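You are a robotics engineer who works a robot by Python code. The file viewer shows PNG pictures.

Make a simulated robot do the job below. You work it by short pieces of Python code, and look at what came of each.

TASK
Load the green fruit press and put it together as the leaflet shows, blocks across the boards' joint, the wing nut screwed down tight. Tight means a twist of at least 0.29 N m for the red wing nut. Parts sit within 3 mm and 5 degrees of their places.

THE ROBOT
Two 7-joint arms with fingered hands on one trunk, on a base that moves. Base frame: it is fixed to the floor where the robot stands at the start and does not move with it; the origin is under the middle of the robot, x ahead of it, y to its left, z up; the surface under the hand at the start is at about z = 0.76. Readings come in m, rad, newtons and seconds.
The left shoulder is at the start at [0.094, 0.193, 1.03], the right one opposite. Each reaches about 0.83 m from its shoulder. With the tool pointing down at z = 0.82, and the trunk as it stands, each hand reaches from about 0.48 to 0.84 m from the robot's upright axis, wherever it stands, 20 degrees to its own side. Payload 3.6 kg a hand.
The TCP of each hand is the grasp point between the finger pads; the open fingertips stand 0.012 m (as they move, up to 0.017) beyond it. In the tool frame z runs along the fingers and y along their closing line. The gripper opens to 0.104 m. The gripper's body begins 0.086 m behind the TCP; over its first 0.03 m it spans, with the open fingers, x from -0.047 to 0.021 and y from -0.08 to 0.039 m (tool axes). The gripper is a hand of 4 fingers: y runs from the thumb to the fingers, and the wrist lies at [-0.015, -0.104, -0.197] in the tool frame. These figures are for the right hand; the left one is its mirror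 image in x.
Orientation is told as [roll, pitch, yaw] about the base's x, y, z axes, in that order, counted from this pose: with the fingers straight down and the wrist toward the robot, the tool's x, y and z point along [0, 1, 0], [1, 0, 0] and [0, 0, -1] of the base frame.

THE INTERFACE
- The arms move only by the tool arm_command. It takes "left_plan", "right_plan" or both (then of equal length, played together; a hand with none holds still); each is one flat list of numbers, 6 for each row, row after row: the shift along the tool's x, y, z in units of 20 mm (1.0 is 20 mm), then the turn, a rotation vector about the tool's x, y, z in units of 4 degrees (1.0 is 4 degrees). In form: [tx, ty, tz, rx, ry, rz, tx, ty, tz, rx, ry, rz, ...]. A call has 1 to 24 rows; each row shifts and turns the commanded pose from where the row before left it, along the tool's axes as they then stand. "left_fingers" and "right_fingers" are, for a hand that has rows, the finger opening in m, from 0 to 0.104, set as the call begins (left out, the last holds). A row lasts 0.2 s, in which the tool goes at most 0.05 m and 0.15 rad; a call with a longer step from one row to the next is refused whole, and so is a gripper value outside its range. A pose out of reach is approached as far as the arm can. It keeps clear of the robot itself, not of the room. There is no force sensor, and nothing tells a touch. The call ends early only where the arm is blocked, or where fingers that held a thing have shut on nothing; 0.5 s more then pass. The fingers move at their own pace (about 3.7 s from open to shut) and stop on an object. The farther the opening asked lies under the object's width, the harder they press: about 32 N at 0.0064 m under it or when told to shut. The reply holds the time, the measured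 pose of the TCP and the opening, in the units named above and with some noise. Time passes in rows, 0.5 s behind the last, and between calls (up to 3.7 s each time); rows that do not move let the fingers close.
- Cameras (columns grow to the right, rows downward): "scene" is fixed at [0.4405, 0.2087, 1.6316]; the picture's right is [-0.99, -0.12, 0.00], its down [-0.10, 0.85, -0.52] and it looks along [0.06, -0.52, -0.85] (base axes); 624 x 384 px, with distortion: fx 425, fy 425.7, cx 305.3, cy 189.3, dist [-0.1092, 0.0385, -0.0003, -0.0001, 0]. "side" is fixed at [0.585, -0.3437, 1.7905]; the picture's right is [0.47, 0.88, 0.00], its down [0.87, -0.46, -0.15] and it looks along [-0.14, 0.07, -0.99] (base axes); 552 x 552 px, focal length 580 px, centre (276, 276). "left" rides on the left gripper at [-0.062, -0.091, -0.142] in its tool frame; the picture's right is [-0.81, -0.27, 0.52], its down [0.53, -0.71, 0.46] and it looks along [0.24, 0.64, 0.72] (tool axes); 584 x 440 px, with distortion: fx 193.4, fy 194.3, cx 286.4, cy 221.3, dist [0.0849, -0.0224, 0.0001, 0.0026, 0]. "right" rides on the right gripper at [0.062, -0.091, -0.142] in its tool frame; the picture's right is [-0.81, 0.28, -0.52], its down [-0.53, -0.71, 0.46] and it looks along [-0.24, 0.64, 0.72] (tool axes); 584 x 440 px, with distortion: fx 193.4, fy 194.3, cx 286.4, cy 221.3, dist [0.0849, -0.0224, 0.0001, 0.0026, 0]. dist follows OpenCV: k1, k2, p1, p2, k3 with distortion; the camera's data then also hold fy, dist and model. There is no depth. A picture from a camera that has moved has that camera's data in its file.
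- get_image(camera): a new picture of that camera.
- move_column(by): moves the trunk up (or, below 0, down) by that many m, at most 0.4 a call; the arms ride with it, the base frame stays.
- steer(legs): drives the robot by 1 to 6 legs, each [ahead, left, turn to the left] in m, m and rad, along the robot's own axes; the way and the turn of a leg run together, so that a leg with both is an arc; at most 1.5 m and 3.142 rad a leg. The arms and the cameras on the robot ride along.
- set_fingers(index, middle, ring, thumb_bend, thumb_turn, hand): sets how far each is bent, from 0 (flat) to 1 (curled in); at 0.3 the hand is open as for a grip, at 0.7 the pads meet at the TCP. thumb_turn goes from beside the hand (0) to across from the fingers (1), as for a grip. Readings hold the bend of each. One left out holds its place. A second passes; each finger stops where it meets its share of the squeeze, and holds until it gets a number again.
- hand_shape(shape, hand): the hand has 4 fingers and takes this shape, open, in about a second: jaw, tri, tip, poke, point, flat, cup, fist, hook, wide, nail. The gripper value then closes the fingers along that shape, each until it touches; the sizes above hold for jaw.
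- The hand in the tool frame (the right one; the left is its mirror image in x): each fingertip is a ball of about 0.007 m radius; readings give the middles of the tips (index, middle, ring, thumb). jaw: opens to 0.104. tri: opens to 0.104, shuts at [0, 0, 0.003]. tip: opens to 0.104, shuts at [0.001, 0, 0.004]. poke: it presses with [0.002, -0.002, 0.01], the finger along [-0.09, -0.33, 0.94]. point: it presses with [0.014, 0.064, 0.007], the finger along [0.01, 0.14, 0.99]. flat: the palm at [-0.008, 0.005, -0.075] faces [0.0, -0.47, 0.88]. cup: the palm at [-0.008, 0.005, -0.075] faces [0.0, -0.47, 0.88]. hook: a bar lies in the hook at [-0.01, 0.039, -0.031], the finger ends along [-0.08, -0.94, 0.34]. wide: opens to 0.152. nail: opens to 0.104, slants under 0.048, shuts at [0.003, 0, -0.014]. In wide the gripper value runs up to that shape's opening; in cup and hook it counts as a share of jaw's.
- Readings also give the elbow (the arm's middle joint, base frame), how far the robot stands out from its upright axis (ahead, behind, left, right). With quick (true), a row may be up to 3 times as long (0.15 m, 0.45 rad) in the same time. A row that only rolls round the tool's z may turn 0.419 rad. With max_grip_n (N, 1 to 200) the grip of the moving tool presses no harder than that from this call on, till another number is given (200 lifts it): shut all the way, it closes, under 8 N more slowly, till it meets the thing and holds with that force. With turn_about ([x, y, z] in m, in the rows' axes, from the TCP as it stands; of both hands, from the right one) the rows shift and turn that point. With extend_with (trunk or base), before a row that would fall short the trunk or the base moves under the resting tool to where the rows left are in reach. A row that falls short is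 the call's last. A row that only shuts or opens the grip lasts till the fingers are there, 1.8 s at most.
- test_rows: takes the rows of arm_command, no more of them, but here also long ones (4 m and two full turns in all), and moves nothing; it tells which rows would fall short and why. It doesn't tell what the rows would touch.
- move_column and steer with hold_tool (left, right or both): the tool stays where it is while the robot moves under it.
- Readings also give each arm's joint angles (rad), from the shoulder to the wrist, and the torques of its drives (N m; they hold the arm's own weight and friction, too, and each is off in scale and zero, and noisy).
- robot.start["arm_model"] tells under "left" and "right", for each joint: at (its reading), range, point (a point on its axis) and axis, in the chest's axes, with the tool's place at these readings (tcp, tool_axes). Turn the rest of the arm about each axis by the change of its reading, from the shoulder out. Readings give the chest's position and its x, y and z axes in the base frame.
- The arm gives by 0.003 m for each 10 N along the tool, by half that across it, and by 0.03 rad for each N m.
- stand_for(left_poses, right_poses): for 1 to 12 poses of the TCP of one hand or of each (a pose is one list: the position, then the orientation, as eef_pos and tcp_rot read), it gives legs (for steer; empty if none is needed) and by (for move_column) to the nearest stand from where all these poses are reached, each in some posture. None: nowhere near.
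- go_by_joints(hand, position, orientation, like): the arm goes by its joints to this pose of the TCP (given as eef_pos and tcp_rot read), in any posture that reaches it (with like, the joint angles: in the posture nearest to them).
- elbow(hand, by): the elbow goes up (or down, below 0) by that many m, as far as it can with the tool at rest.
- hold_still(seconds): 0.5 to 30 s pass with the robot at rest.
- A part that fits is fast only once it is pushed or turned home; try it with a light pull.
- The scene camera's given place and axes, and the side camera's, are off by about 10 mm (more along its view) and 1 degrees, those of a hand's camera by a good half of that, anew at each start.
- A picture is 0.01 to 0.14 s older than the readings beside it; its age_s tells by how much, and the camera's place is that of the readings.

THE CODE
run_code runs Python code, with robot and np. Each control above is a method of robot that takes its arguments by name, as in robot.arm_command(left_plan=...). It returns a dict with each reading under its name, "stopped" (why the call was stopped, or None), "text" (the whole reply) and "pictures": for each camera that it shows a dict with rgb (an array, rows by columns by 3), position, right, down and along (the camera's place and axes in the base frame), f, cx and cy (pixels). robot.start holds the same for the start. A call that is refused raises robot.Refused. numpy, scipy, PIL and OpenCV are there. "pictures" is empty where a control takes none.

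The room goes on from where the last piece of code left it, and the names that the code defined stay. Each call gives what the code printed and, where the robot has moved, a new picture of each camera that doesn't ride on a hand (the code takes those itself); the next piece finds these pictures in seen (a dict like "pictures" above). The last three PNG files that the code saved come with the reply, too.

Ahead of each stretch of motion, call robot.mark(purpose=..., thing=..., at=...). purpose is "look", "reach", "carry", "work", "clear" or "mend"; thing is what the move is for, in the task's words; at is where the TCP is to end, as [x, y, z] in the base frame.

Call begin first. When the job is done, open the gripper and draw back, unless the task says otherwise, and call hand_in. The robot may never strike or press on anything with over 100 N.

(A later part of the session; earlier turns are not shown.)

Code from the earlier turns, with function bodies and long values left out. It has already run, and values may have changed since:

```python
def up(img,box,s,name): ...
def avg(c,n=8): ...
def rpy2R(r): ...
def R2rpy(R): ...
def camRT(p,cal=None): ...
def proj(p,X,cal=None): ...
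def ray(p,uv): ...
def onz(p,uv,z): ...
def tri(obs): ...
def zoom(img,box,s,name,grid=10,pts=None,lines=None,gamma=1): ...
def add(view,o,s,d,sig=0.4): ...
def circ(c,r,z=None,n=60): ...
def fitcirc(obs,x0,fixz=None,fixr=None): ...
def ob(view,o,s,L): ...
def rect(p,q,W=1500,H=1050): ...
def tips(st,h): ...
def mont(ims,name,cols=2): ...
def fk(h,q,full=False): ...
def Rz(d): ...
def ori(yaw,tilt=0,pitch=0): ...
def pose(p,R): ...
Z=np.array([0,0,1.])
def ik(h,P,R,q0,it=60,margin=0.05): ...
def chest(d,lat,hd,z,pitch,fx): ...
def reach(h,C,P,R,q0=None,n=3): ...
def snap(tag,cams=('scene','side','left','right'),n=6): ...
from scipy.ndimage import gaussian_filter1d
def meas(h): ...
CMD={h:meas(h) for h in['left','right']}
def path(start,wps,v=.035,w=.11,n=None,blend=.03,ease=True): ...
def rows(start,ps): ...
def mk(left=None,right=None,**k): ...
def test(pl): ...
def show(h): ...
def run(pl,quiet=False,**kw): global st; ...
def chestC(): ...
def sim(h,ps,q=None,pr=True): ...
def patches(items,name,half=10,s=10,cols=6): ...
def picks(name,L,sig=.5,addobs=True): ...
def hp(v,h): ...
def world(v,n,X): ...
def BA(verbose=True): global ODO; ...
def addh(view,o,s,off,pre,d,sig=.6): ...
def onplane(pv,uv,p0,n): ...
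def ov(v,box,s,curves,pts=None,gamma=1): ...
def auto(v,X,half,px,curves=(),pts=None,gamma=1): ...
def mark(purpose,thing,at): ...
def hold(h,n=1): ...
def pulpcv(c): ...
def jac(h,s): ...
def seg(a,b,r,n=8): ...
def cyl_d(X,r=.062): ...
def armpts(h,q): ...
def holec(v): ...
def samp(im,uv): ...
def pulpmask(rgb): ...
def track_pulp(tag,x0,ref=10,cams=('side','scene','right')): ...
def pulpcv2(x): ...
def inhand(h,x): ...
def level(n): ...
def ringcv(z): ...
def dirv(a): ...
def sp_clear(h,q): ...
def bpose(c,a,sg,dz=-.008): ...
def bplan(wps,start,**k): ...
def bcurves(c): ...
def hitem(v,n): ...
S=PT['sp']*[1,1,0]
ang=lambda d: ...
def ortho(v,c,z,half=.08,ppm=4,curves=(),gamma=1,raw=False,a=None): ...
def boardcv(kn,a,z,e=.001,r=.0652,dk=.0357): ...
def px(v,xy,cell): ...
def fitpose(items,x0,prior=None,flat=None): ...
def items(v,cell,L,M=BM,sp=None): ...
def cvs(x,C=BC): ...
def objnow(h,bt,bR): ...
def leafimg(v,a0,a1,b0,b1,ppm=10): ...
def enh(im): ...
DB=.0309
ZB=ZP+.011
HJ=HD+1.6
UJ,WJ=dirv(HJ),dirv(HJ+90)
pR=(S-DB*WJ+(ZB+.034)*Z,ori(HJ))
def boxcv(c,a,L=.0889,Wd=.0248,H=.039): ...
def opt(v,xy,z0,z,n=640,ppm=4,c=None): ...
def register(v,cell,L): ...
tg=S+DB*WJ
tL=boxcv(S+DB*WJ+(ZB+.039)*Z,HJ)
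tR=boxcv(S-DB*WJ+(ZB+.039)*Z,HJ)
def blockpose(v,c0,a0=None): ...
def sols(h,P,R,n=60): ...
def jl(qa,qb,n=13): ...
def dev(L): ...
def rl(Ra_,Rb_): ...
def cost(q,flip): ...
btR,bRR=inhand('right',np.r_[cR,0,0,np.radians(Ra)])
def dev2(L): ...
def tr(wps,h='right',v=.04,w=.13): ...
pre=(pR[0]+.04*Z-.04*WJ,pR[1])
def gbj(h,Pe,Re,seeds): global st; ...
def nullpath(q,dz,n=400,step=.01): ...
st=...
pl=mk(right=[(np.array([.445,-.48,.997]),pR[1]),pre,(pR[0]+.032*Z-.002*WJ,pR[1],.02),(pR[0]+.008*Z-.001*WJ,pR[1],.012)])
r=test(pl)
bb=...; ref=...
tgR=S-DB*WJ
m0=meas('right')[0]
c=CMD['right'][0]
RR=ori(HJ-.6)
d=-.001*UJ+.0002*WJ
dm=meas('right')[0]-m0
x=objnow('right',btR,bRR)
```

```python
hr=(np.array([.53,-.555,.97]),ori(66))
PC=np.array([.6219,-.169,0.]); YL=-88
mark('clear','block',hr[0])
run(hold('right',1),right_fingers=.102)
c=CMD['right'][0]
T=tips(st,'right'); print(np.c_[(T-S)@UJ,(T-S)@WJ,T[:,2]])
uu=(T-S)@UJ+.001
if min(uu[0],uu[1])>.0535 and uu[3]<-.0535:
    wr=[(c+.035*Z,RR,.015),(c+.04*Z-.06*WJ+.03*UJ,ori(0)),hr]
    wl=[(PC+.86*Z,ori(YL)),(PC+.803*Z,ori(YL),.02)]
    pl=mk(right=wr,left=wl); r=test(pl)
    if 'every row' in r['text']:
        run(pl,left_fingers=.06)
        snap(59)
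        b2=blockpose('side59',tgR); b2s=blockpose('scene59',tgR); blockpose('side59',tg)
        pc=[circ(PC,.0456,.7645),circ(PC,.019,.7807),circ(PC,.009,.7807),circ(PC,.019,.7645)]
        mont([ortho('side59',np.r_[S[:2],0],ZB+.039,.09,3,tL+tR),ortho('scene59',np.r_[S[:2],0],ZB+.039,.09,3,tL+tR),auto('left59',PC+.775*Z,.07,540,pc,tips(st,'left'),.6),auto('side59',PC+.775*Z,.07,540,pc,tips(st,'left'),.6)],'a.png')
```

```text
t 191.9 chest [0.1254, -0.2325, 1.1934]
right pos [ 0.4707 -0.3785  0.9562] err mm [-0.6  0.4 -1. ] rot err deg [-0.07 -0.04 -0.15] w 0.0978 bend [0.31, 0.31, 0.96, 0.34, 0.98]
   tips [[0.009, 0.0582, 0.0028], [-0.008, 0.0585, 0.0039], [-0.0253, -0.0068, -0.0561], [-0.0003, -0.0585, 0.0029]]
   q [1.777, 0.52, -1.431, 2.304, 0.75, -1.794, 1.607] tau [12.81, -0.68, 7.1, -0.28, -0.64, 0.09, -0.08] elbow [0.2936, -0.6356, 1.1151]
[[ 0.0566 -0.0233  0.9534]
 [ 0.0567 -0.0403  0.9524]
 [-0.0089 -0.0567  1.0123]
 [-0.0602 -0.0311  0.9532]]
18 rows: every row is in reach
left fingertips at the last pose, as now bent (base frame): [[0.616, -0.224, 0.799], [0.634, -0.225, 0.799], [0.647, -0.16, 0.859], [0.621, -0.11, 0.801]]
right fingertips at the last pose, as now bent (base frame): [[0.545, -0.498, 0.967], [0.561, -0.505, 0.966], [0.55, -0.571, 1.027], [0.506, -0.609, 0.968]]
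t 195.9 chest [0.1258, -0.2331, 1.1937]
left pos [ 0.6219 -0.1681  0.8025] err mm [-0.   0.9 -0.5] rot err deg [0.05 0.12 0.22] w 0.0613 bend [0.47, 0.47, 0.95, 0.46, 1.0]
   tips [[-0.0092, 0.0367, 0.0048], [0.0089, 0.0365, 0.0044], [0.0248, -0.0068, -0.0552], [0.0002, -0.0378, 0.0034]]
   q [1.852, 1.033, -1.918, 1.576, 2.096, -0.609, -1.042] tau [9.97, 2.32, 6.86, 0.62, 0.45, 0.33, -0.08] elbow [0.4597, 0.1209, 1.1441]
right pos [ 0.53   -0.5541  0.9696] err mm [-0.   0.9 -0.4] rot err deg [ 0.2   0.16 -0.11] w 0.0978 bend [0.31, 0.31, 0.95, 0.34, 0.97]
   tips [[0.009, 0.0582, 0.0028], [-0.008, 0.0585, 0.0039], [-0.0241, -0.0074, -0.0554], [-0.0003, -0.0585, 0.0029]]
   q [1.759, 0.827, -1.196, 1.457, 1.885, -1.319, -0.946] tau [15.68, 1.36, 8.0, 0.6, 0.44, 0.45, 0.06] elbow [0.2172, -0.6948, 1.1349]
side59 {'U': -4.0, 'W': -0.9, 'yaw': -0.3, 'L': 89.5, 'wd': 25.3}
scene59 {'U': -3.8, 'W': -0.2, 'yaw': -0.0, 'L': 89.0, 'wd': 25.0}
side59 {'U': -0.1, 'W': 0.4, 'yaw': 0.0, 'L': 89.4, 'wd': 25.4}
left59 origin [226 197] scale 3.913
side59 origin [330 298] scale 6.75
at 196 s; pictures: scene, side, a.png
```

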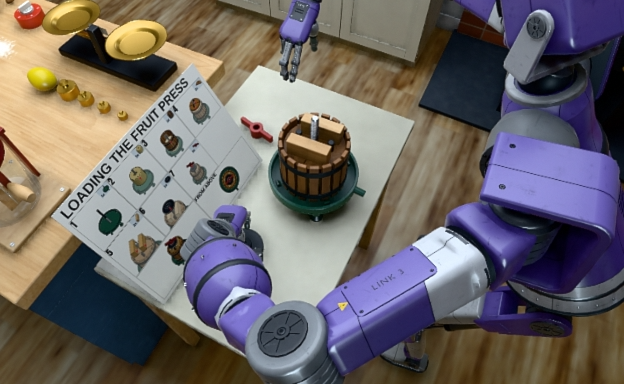

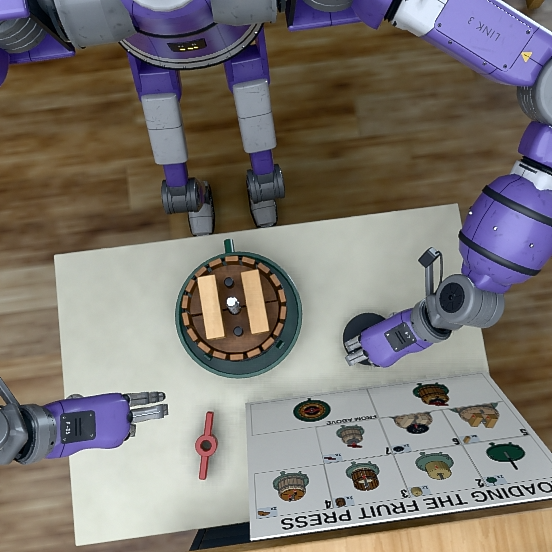

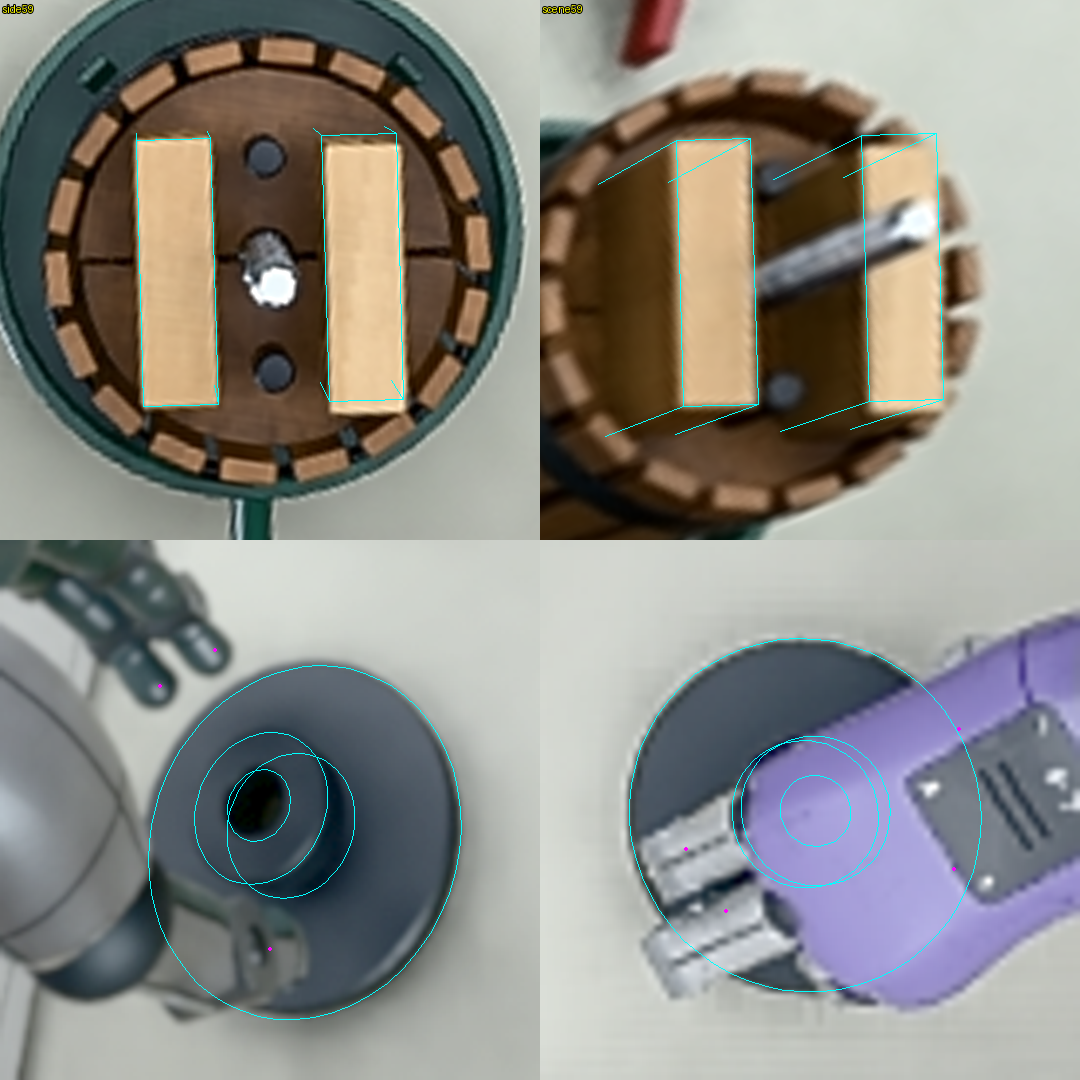

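```python
curR=tgR-.0039*UJ-.0008*WJ
pn=np.r_[(curR-.0005*UJ-.0008*WJ)[:2],.955]; RN=ori(HJ)
mark('mend','block',pn+.011*UJ)
pl=mk(right=[(pn+.04*Z-.05*WJ+.02*UJ,ori(0)),(pn+.033*Z,RN,.025),(pn,RN,.014),(pn+.005*UJ,RN,.006)],left=[(PC+.7778*Z,ori(YL))]); r=test(pl)
if 'every row' in r['text']:
    run(pl)
    snap(60)
    T=tips(st,'right'); print(np.c_[(T-S)@UJ,(T-S)@WJ,T[:,2]])
    mont([ortho(v,np.r_[S[:2],0],.962,.06,5,tL[:1]+tR[:1]+ref[:2],a=HJ,gamma=.7) for v in ('scene60','right60')],'a.png')
```

```text
18 rows: every row is in reach
left fingertips at the last pose, as now bent (base frame): [[0.615, -0.205, 0.774], [0.633, -0.204, 0.774], [0.647, -0.16, 0.833], [0.621, -0.13, 0.775]]
right fingertips at the last pose, as now bent (base frame): [[0.531, -0.389, 0.952], [0.525, -0.405, 0.951], [0.458, -0.401, 1.011], [0.417, -0.361, 0.953]]
t 200.0 chest [0.125, -0.2337, 1.1931]
left pos [ 0.6226 -0.1683  0.7798] err mm [0.7 0.7 2. ] rot err deg [-0.29 -0.01  0.22] w 0.0601 bend [0.47, 0.48, 0.95, 0.47, 0.99]
   tips [[-0.0092, 0.0364, 0.004], [0.0087, 0.036, 0.0046], [0.0248, -0.0068, -0.0552], [0.0001, -0.0389, 0.0037]]
   q [1.803, 1.005, -1.92, 1.524, 2.145, -0.576, -1.115] tau [7.95, 2.14, 5.73, 0.11, 0.31, 0.19, -0.27] elbow [0.4656, 0.1145, 1.1295]
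right pos [ 0.4715 -0.3789  0.9554] err mm [-1.1  1.2  0.4] rot err deg [-0.07  0.14 -0.01] w 0.0978 bend [0.31, 0.31, 0.95, 0.34, 0.97]
   tips [[0.009, 0.0582, 0.0028], [-0.008, 0.0585, 0.0039], [-0.0241, -0.0074, -0.0554], [-0.0003, -0.0585, 0.0029]]
   q [1.782, 0.525, -1.442, 2.295, 0.75, -1.773, 1.595] tau [12.59, 0.91, 7.08, 0.43, -0.66, 0.12, -0.06] elbow [0.2913, -0.6373, 1.1161]
[[ 0.0574 -0.0227  0.9525]
 [ 0.0577 -0.0397  0.9514]
 [-0.0081 -0.0557  1.0109]
 [-0.0593 -0.032   0.9526]]
at 200 s; pictures: scene, side, a.png
```

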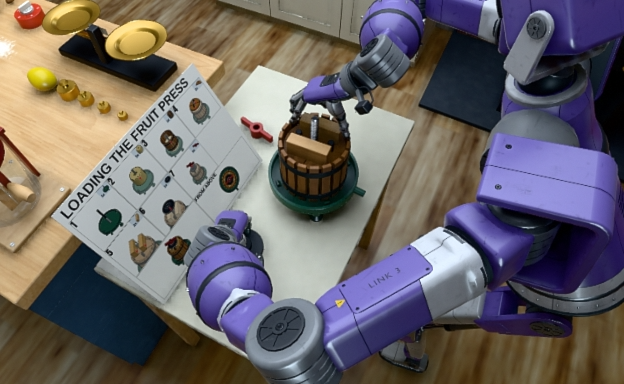

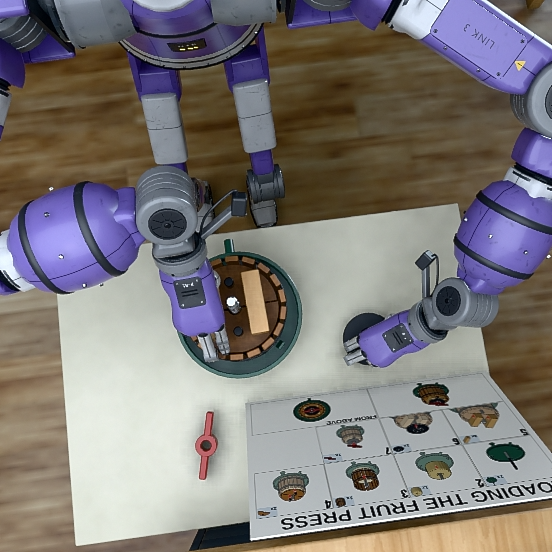

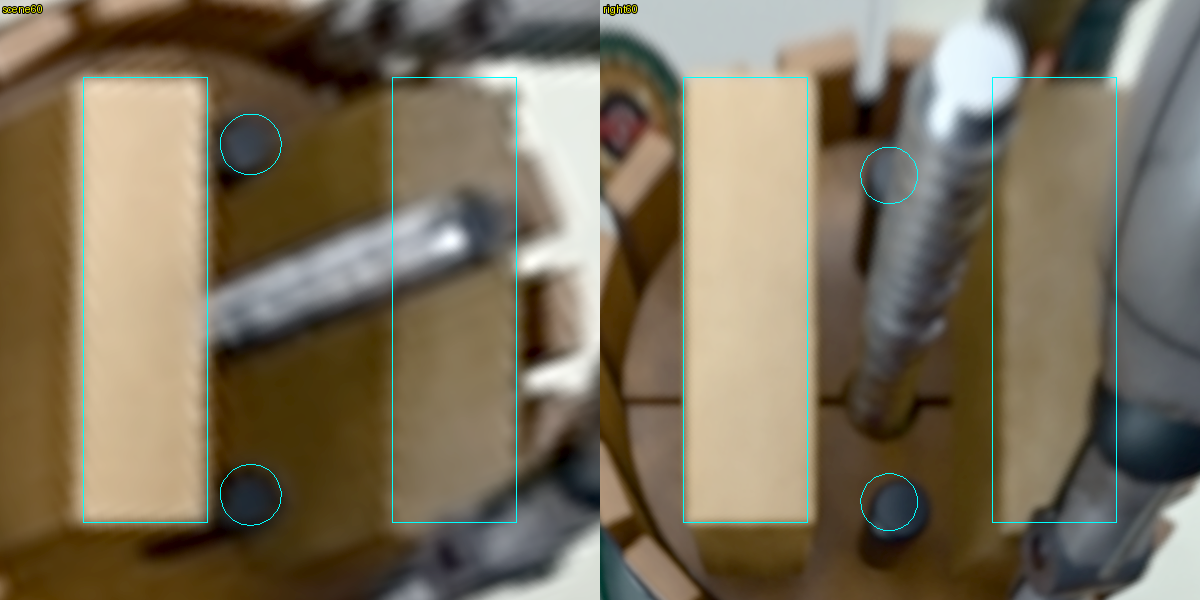

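```python
c=CMD['right'][0]; cl=CMD['left'][0]
run({'right':[(c+s*UJ,RN) for s in (.003,.0055,.0073)],'left':[(cl+s*Z,ori(YL)) for s in (.0015,.0028,.0028)]})
snap(61)
T=tips(st,'right'); print(np.c_[(T-S)@UJ,(T-S)@WJ,T[:,2]])
mont([ortho(v,np.r_[S[:2],0],.962,.06,5,tL[:1]+tR[:1]+ref[:2],a=HJ,gamma=.7) for v in ('scene61','right61')]+[auto('left61',PC+.775*Z,.07,600,pc,tips(st,'left'),.6)],'a.png')
```

```text
t 200.9 chest [0.1252, -0.2337, 1.1935]
right pos [ 0.4808 -0.3826  0.9561] err mm [ 1.3 -0.2  1.1] rot err deg [-0.07  0.14 -0.01] w 0.0979 bend [0.31, 0.31, 0.95, 0.34, 0.97]
   tips [[0.009, 0.0582, 0.0028], [-0.008, 0.0585, 0.0039], [-0.0241, -0.0074, -0.0554], [0.0005, -0.0597, 0.001]]
   q [1.796, 0.527, -1.452, 2.271, 0.757, -1.747, 1.587] tau [13.43, 0.18, 7.12, 0.12, -0.66, 0.21, -0.07] elbow [0.2927, -0.6365, 1.1207]
left pos [ 0.6235 -0.1669  0.7809] err mm [1.6 2.1 0.3] rot err deg [-0.06 -0.    0.28] w 0.0593 bend [0.46, 0.47, 0.95, 0.49, 0.99]
   tips [[-0.0076, 0.037, 0.0034], [0.0079, 0.0373, 0.0039], [0.0248, -0.0068, -0.0552], [-0.0001, -0.0375, 0.002]]
   q [1.806, 1.007, -1.922, 1.527, 2.138, -0.578, -1.11] tau [9.35, 2.17, 6.11, 0.63, 0.34, 0.16, -0.16] elbow [0.4645, 0.114, 1.1292]
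[[ 0.0674 -0.0233  0.9532]
 [ 0.0677 -0.0403  0.9521]
 [ 0.0019 -0.0563  1.0116]
 [-0.0505 -0.0318  0.9552]]
left61 origin [209 184] scale 4.0
at 201 s; pictures: scene, side, a.png
```

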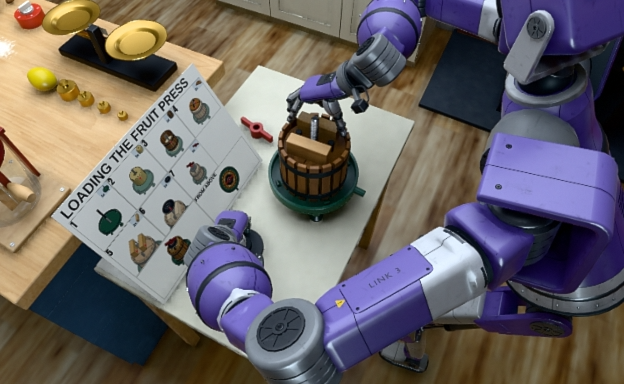

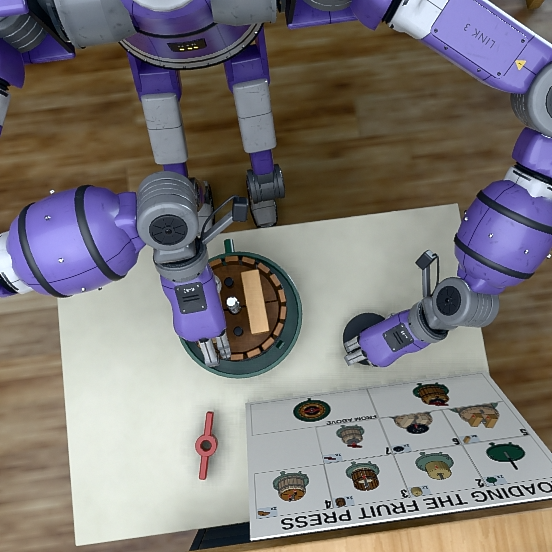

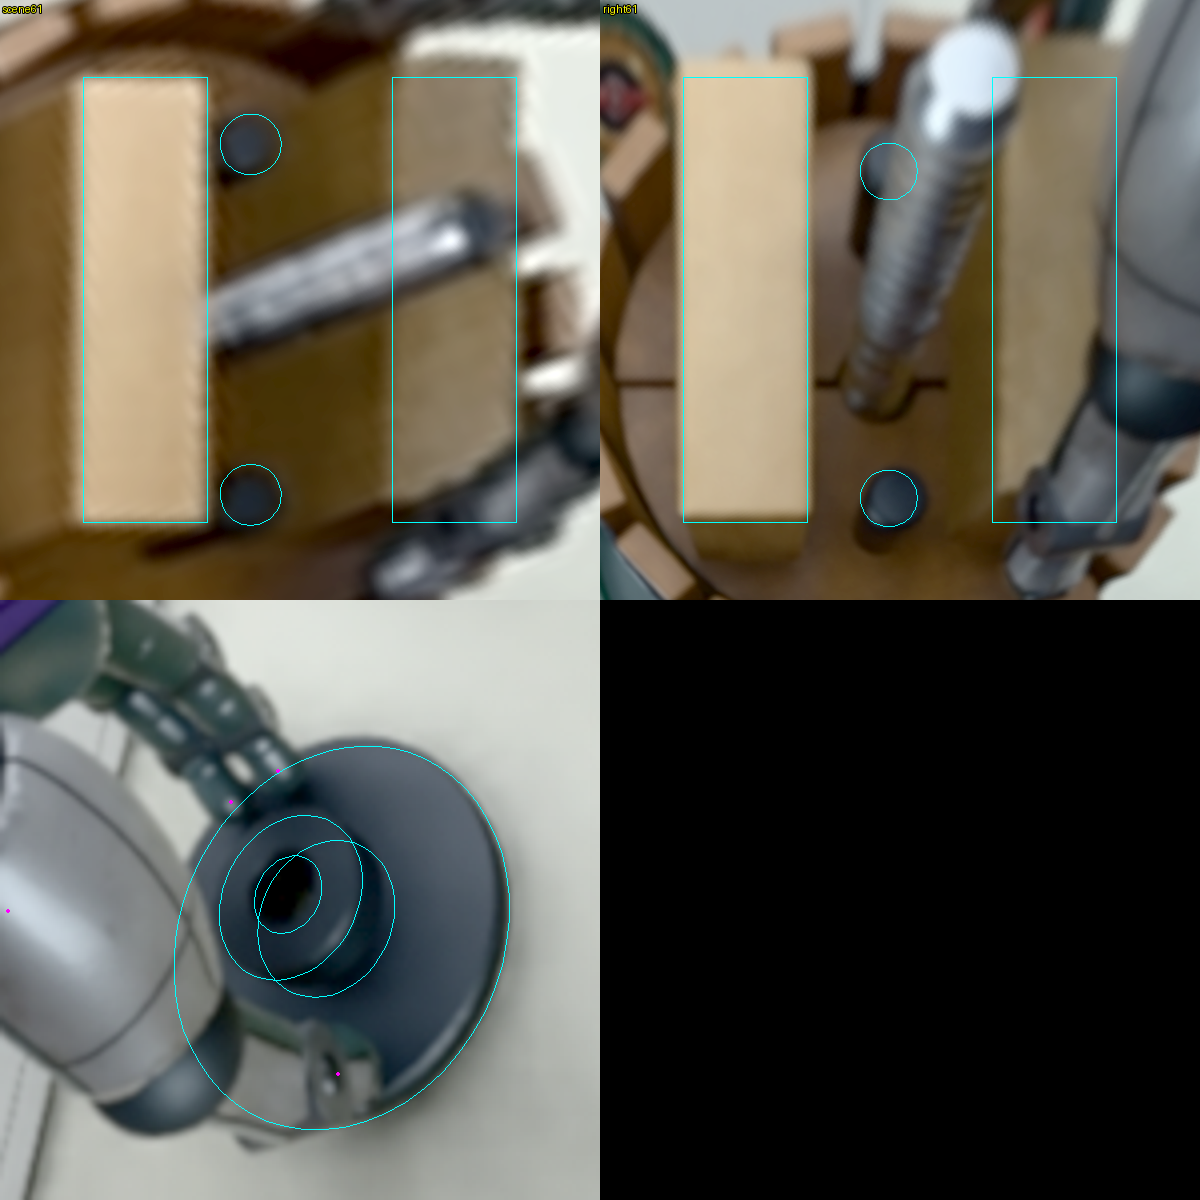

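```python
def relU(v):
    im,X=ortho(v,np.r_[S[:2],0],.962,.06,5,raw=True,a=HJ); L=im.astype(float).sum(2); t=-(np.arange(600)+.5-300)/5
    def edge(pr,lo,hi,sg):
        g=sg*np.gradient(gaussian_filter1d(pr,2)); m=(t>lo)&(t<hi); i=np.argmax(np.where(m,g,-1e9)); w=np.clip(g[i-6:i+7],0,None)**2; return (w*t[i-6:i+7]).sum()/w.sum()
    a=edge(L[:,100:200].mean(1),-52,-36,-1); b=edge(L[:,408:424].mean(1),-53,-35,-1)
    c=edge(L[:,460:490].mean(1),36,56,1)
    print(v,'left near %.1f right near %.1f diff %.1f right far %.1f'%(a,b,b-a,c)); return b-a
for v in ('right58','right60','right61'): relU(v)
c=CMD['right'][0]
mark('mend','block',c-.016*UJ)
run({'right':[(c-s*UJ,RN) for s in (.005,.009,.0115,.0125,.013)]})
snap(62,cams=('scene','right')); relU('right62')
T=tips(st,'right'); print(np.c_[(T-S)@UJ,(T-S)@WJ,T[:,2]])
mont([ortho(v,np.r_[S[:2],0],.962,.06,5,tL[:1]+tR[:1]+ref[:2],a=HJ,gamma=.7) for v in ('scene62','right62')]+[auto('scene62',np.r_[tgR[:2],.96]+.04*UJ,.04,600,tR,T,.7)],'a.png')
```

```text
right58 left near -45.6 right near -45.5 diff 0.1 right far 43.5
right60 left near -44.8 right near -46.2 diff -1.4 right far 43.7
right61 left near -43.1 right near -37.7 diff 5.3 right far 52.9
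t 202.1 chest [0.1253, -0.2337, 1.1934]
right pos [ 0.4664 -0.3789  0.9549] err mm [-0.8 -0.5 -0.1] rot err deg [-0.07  0.14 -0.01] w 0.0983 bend [0.3, 0.31, 0.95, 0.34, 0.97]
   tips [[0.009, 0.0582, 0.0028], [-0.008, 0.0585, 0.0039], [-0.0241, -0.0074, -0.0554], [0.0001, -0.059, 0.0023]]
   q [1.787, 0.527, -1.454, 2.316, 0.752, -1.78, 1.616] tau [12.46, -0.72, 7.14, 0.25, -0.53, 0.05, -0.09] elbow [0.2916, -0.6364, 1.1193]
right62 left near -45.7 right near -49.2 diff -3.5 right far 41.9
[[ 0.0525 -0.0243  0.952 ]
 [ 0.0528 -0.0413  0.9509]
 [-0.0129 -0.0572  1.0104]
 [-0.0647 -0.0331  0.9527]]
scene62 origin [285  99] scale 16.6667
at 202 s; pictures: scene, side, a.png
```

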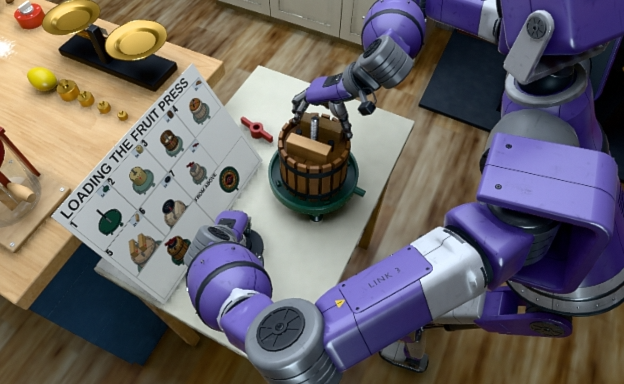

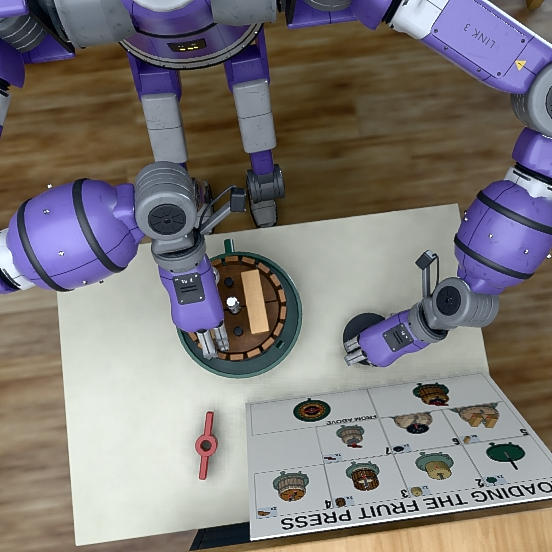

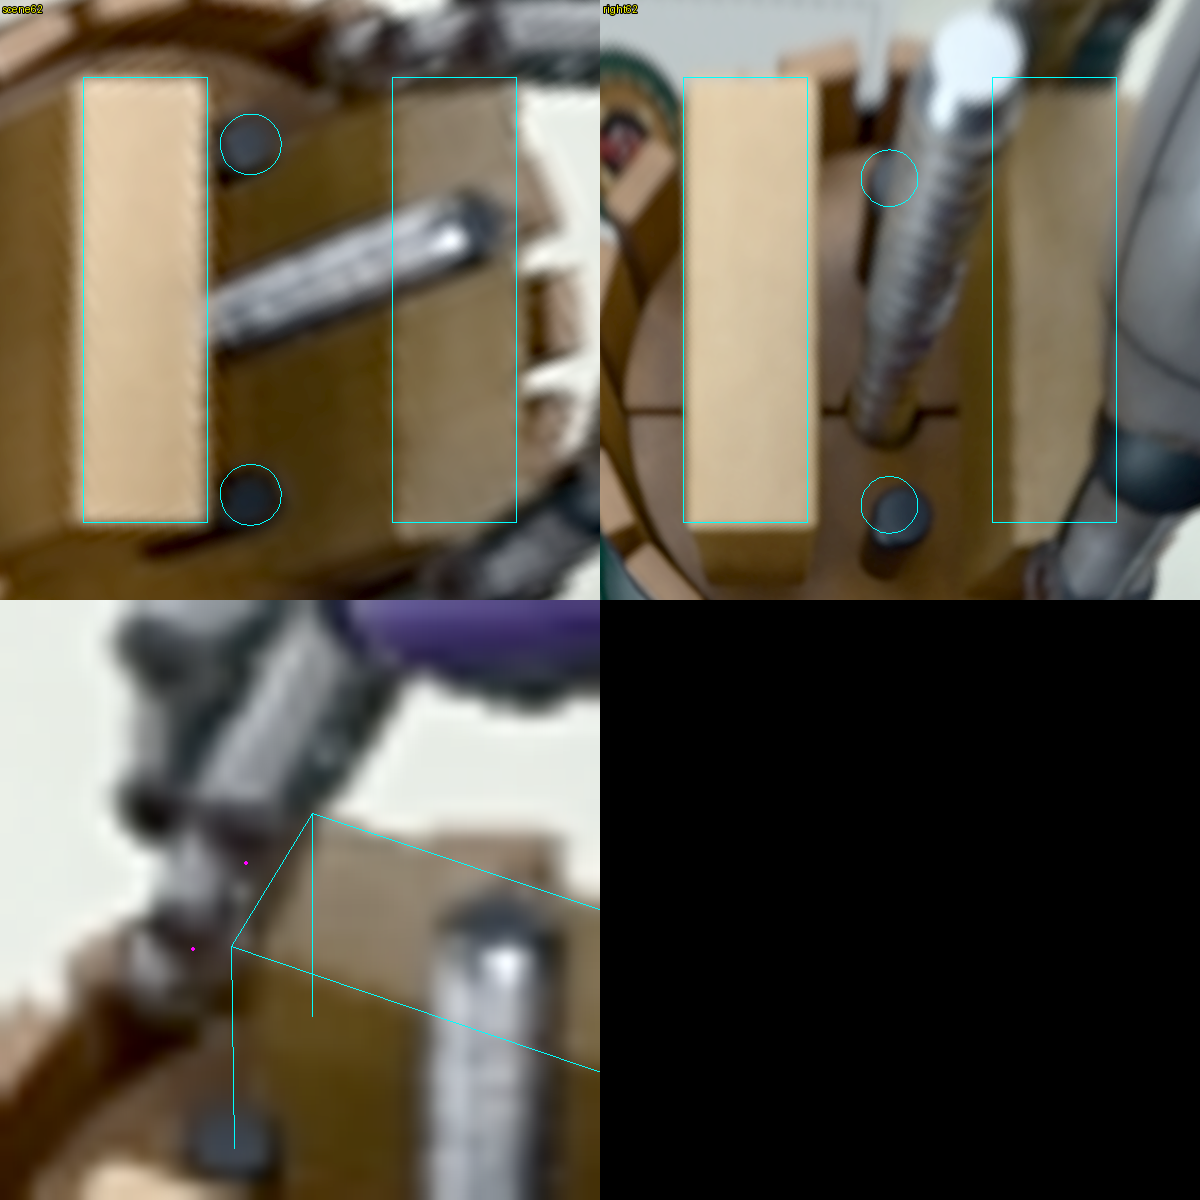

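```python
c=CMD['right'][0]
mark('mend','block',pR[0])
run({'right':[(c+.0012*UJ-.0005*WJ+.001*Z,RN)]})
run(hold('right',1),right_fingers=0.,max_grip_n=9)
snap(63,cams=('scene','right')); relU('right63')
T=tips(st,'right'); print(np.c_[(T-S)@UJ,(T-S)@WJ,T[:,2]])
m0=meas('right')[0]; print((m0-S)@UJ,(m0-S)@WJ)
mont([ortho(v,np.r_[S[:2],0],.962,.06,5,tL[:1]+tR[:1]+ref[:2],a=HJ,gamma=.7) for v in ('scene63','right63')],'a.png')
```

```text
t 202.6 chest [0.1253, -0.2338, 1.1935]
right pos [ 0.4685 -0.3784  0.956 ] err mm [0.4 0.8 0. ] rot err deg [-0.07  0.14 -0.01] w 0.0983 bend [0.31, 0.31, 0.95, 0.34, 0.97]
   tips [[0.009, 0.0582, 0.0028], [-0.008, 0.0585, 0.0039], [-0.0241, -0.0074, -0.0554], [0.0001, -0.059, 0.0023]]
   q [1.789, 0.529, -1.45, 2.313, 0.757, -1.778, 1.613] tau [13.5, 0.76, 7.52, -0.34, -0.47, 0.14, -0.05] elbow [0.2916, -0.6364, 1.1193]
t 204.1 chest [0.1252, -0.2338, 1.1935]
right pos [ 0.4684 -0.3786  0.9557] err mm [ 0.3  0.6 -0.3] rot err deg [-0.07  0.14 -0.01] w 0.0858 bend [0.36, 0.36, 0.99, 0.38, 0.98]
   tips [[0.0092, 0.0524, 0.004], [-0.0088, 0.052, 0.0041], [-0.0247, -0.0073, -0.0603], [0.0004, -0.0492, 0.0035]]
   q [1.789, 0.529, -1.45, 2.313, 0.756, -1.778, 1.613] tau [13.57, -0.11, 7.0, 0.29, -0.61, 0.04, 0.01] elbow [0.2895, -0.6388, 1.1203]
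right63 left near -43.5 right near -45.4 diff -1.9 right far 45.7
[[ 0.0486 -0.0232  0.9516]
 [ 0.0482 -0.0412  0.9515]
 [-0.011  -0.0569  1.0161]
 [-0.053  -0.0319  0.9523]]
-0.0038392053853643702 -0.03233980307330761
at 204 s; pictures: scene, side, a.png
```

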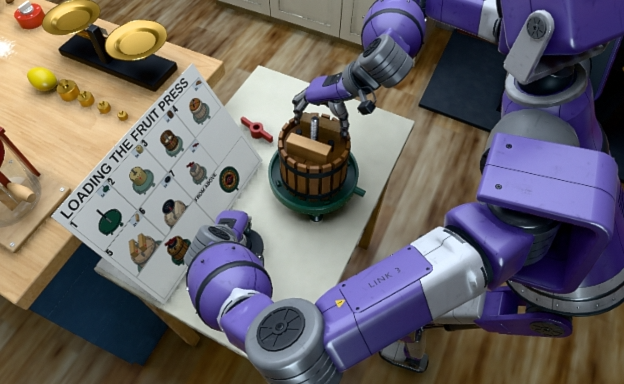

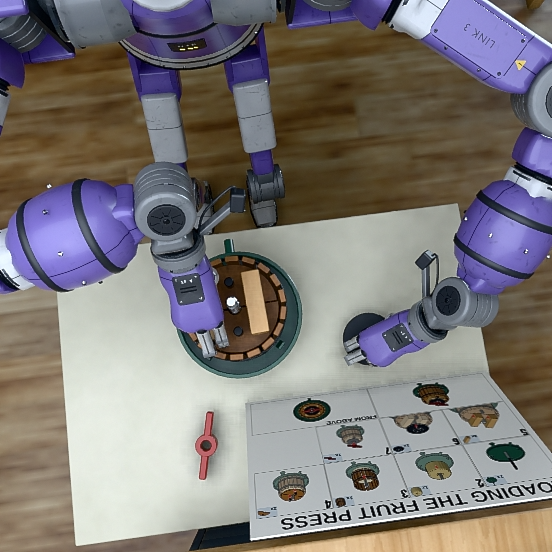

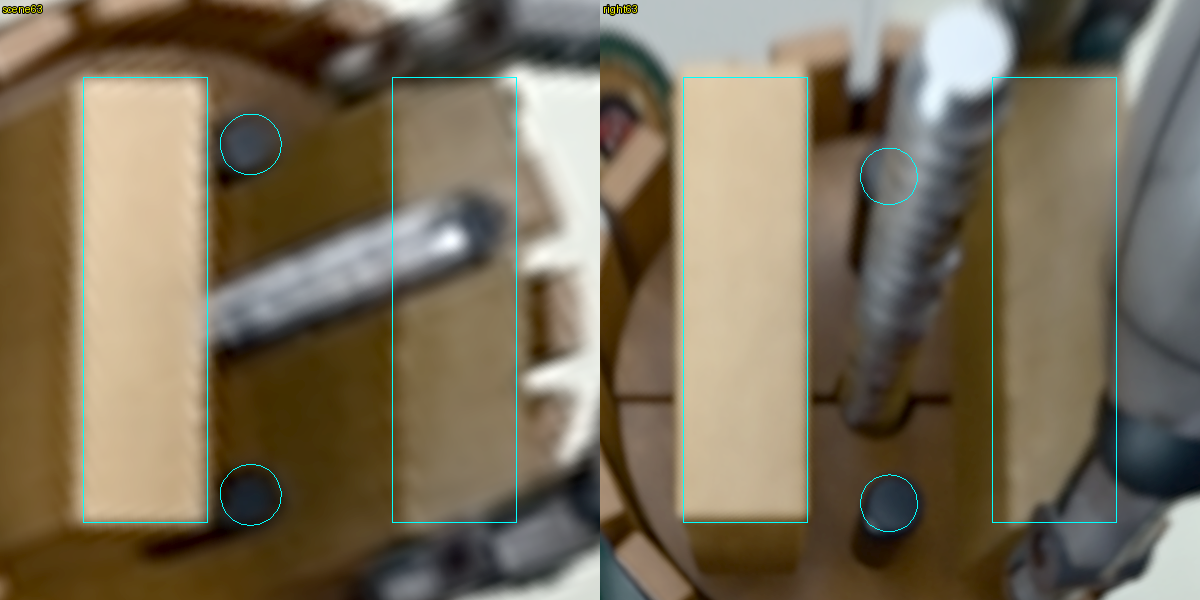

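```python
c=CMD['right'][0]; d=.0012*UJ+.0029*WJ; RN2=ori(HJ-.4)
run({'right':[(c+.002*Z+.4*d,RN2),(c+.002*Z+d,RN2),(c+d,RN2),(c+d-.0005*Z,RN2)]})
snap(64,cams=('scene','right')); relU('right64')
dm=meas('right')[0]-m0; print('moved',1e3*dm@UJ,1e3*dm@WJ,1e3*dm[2])
mont([ortho(v,np.r_[S[:2],0],.962,.06,5,tL[:1]+tR[:1]+ref[:2],a=HJ,gamma=.7) for v in ('scene64','right64','scene60','right60')],'a.png')
```

```text
t 205.3 chest [0.1252, -0.2337, 1.1935]
right pos [ 0.4705 -0.3762  0.9561] err mm [0.3 0.6 0.6] rot err deg [-0.18  0.18 -0.01] w 0.0878 bend [0.36, 0.36, 1.0, 0.36, 0.98]
   tips [[0.0092, 0.0524, 0.004], [-0.0093, 0.0516, 0.0034], [-0.0247, -0.0043, -0.0666], [0.0007, -0.0504, 0.0026]]
   q [1.787, 0.515, -1.45, 2.3, 0.756, -1.787, 1.62] tau [12.29, -0.03, 6.54, -0.08, -0.42, 0.1, -0.05] elbow [0.2946, -0.633, 1.1162]
right64 left near -44.7 right near -44.7 diff 0.1 right far 45.3
moved 1.250459605304577 2.9336582581312274 0.39999999999995595
at 205 s; pictures: scene, side, a.png
```

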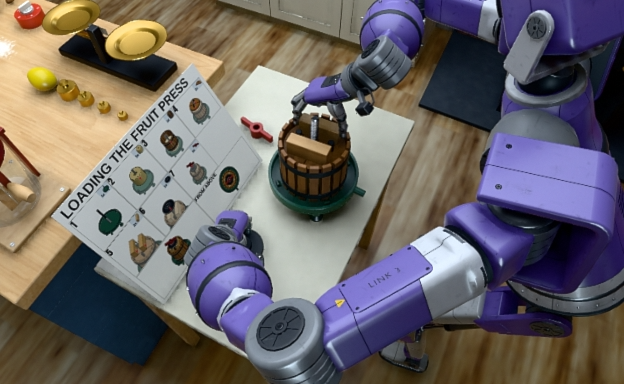

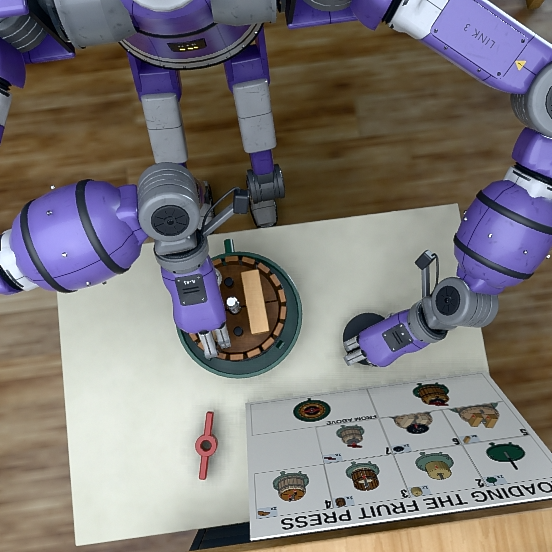

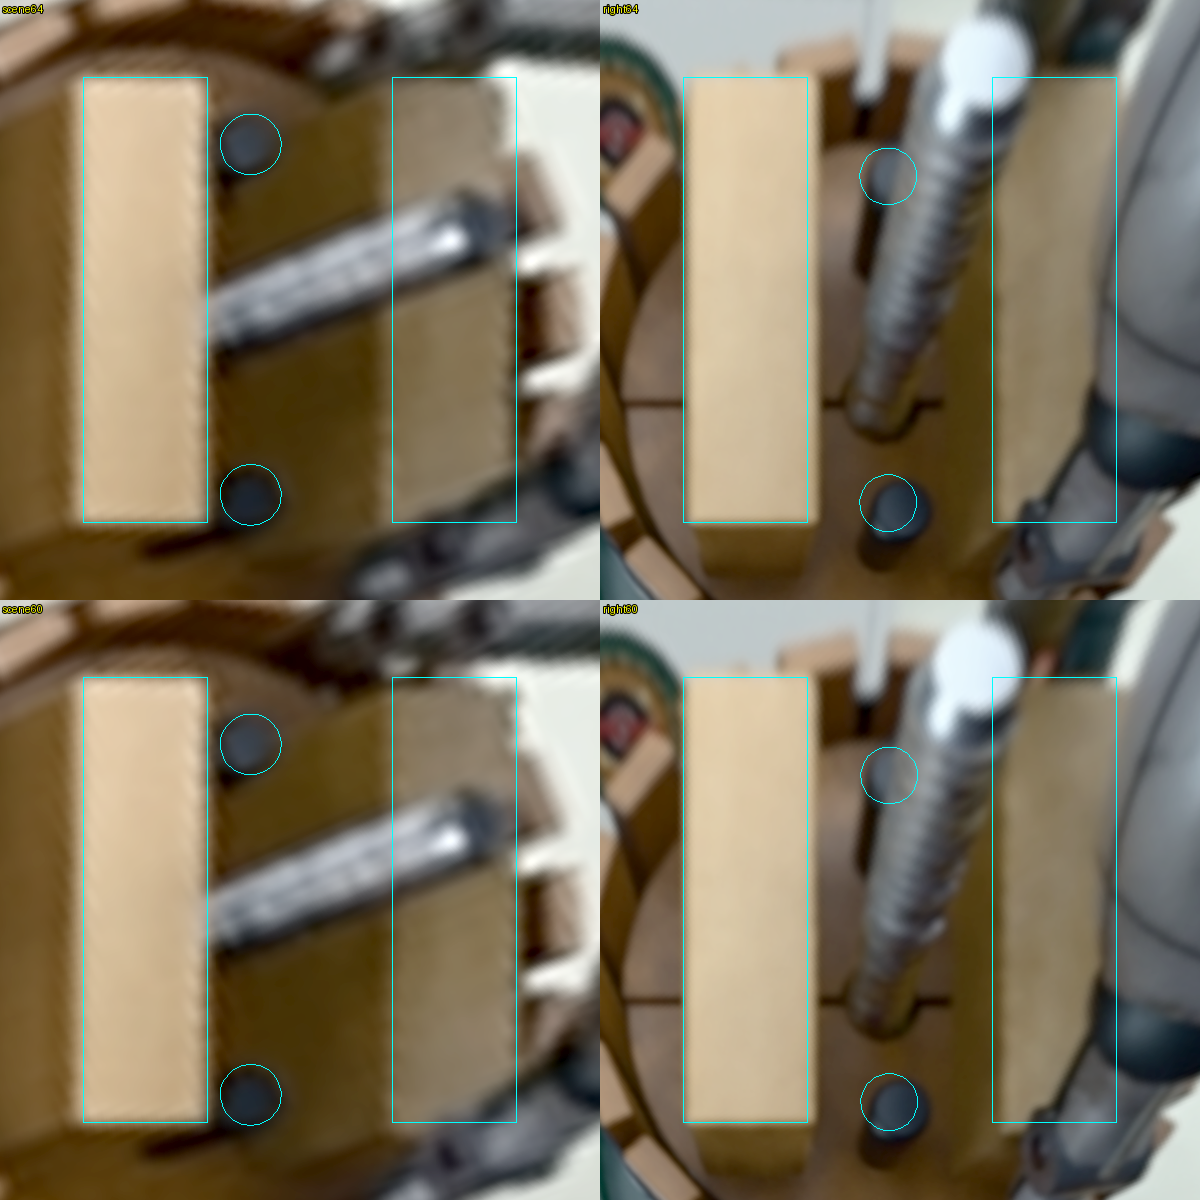

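```python
c=CMD['right'][0]
run({'right':[(c+.0008*UJ,RN2)]},quiet=True)
mark('clear','block',hr[0])
run({'right':[(c+s*UJ,RN2) for s in (.0012,.002,.003,.0033)]},right_fingers=.104)
snap(65,cams=('scene','right')); relU('right65')
T=tips(st,'right'); print(np.c_[(T-S)@UJ,(T-S)@WJ,T[:,2]])
mont([ortho(v,np.r_[S[:2],0],.962,.06,5,tL[:1]+tR[:1]+ref[:2],a=HJ,gamma=.7) for v in ('scene65','right65')],'a.png')
```

```text
t 208.3 chest [0.1253, -0.2338, 1.1935]
right pos [ 0.474  -0.3771  0.9555] err mm [0.7 0.8 0. ] rot err deg [-0.18  0.18 -0.01] w 0.0981 bend [0.31, 0.3, 0.95, 0.33, 0.98]
   tips [[0.0082, 0.0574, 0.0036], [-0.0088, 0.0597, 0.0035], [-0.025, -0.0082, -0.0557], [0.0013, -0.0597, 0.0023]]
   q [1.787, 0.513, -1.45, 2.29, 0.752, -1.778, 1.613] tau [12.68, -0.67, 6.99, 0.38, -0.69, 0.07, -0.02] elbow [0.2911, -0.6335, 1.1167]
right65 left near -44.8 right near -41.5 diff 3.3 right far 44.5
[[ 0.0585 -0.0214  0.9518]
 [ 0.0606 -0.0384  0.9519]
 [-0.0072 -0.0539  1.0113]
 [-0.0587 -0.0275  0.9533]]
at 208 s; pictures: scene, side, a.png
```

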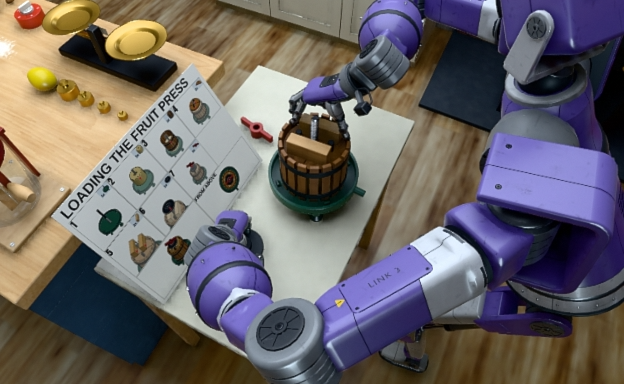

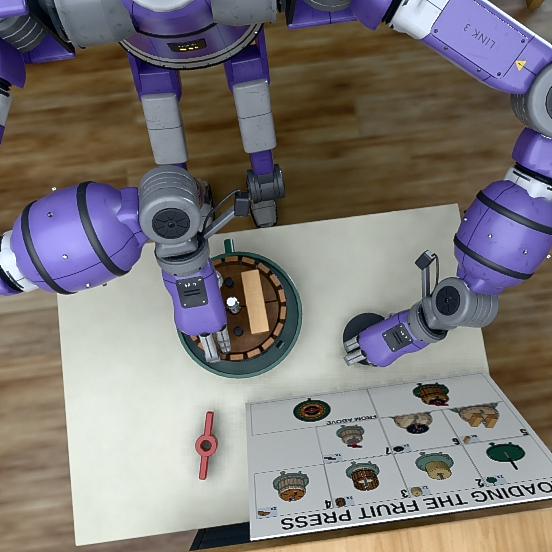

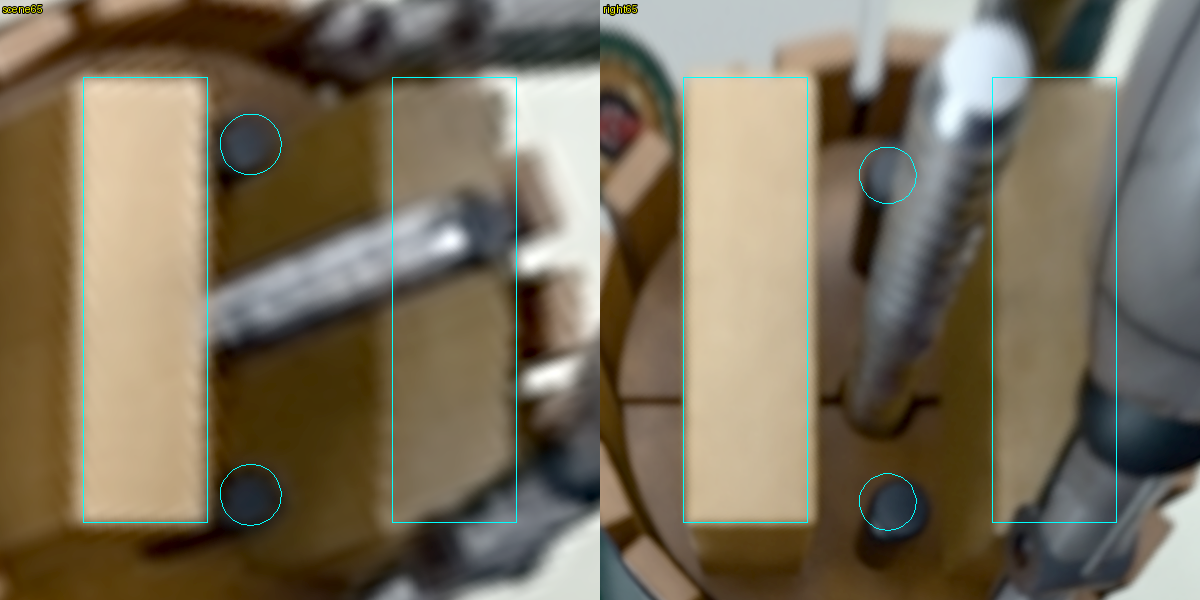

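```python
c=CMD['right'][0]
mark('mend','block',c+.0046*UJ)
run({'right':[(c+s*UJ-.0015*WJ,RN2) for s in (.0012,.0024,.0033,.004,.0046)]})
snap(66,cams=('scene','right')); relU('right66')
T=tips(st,'right'); print(np.c_[(T-S)@UJ,(T-S)@WJ,T[:,2]]); m=meas('right')[0]; print((m-S)@UJ,(m-S)@WJ)
mont([ortho(v,np.r_[S[:2],0],.962,.06,5,tL[:1]+tR[:1]+ref[:2],a=HJ,gamma=.7) for v in ('scene66','right66')],'a.png')
```

```text
t 209.5 chest [0.1253, -0.2338, 1.1935]
right pos [ 0.4776 -0.3804  0.9551] err mm [ 0.4  0.3 -0.4] rot err deg [-0.18  0.18 -0.01] w 0.0988 bend [0.3, 0.3, 0.95, 0.33, 0.98]
   tips [[0.0083, 0.0588, 0.0025], [-0.0088, 0.0597, 0.0035], [-0.025, -0.0082, -0.0557], [0.0007, -0.0599, 0.0009]]
   q [1.787, 0.52, -1.447, 2.279, 0.752, -1.768, 1.599] tau [13.27, -0.16, 7.44, -0.44, -0.66, 0.19, -0.1] elbow [0.2945, -0.6358, 1.1168]
right66 left near -44.8 right near -42.8 diff 2.0 right far 47.7
[[ 0.0643 -0.0233  0.9524]
 [ 0.0651 -0.0404  0.9515]
 [-0.0028 -0.0559  1.0109]
 [-0.0544 -0.0301  0.9543]]
0.005464756918946605 -0.0311925082376349
at 210 s; pictures: scene, side, a.png
```

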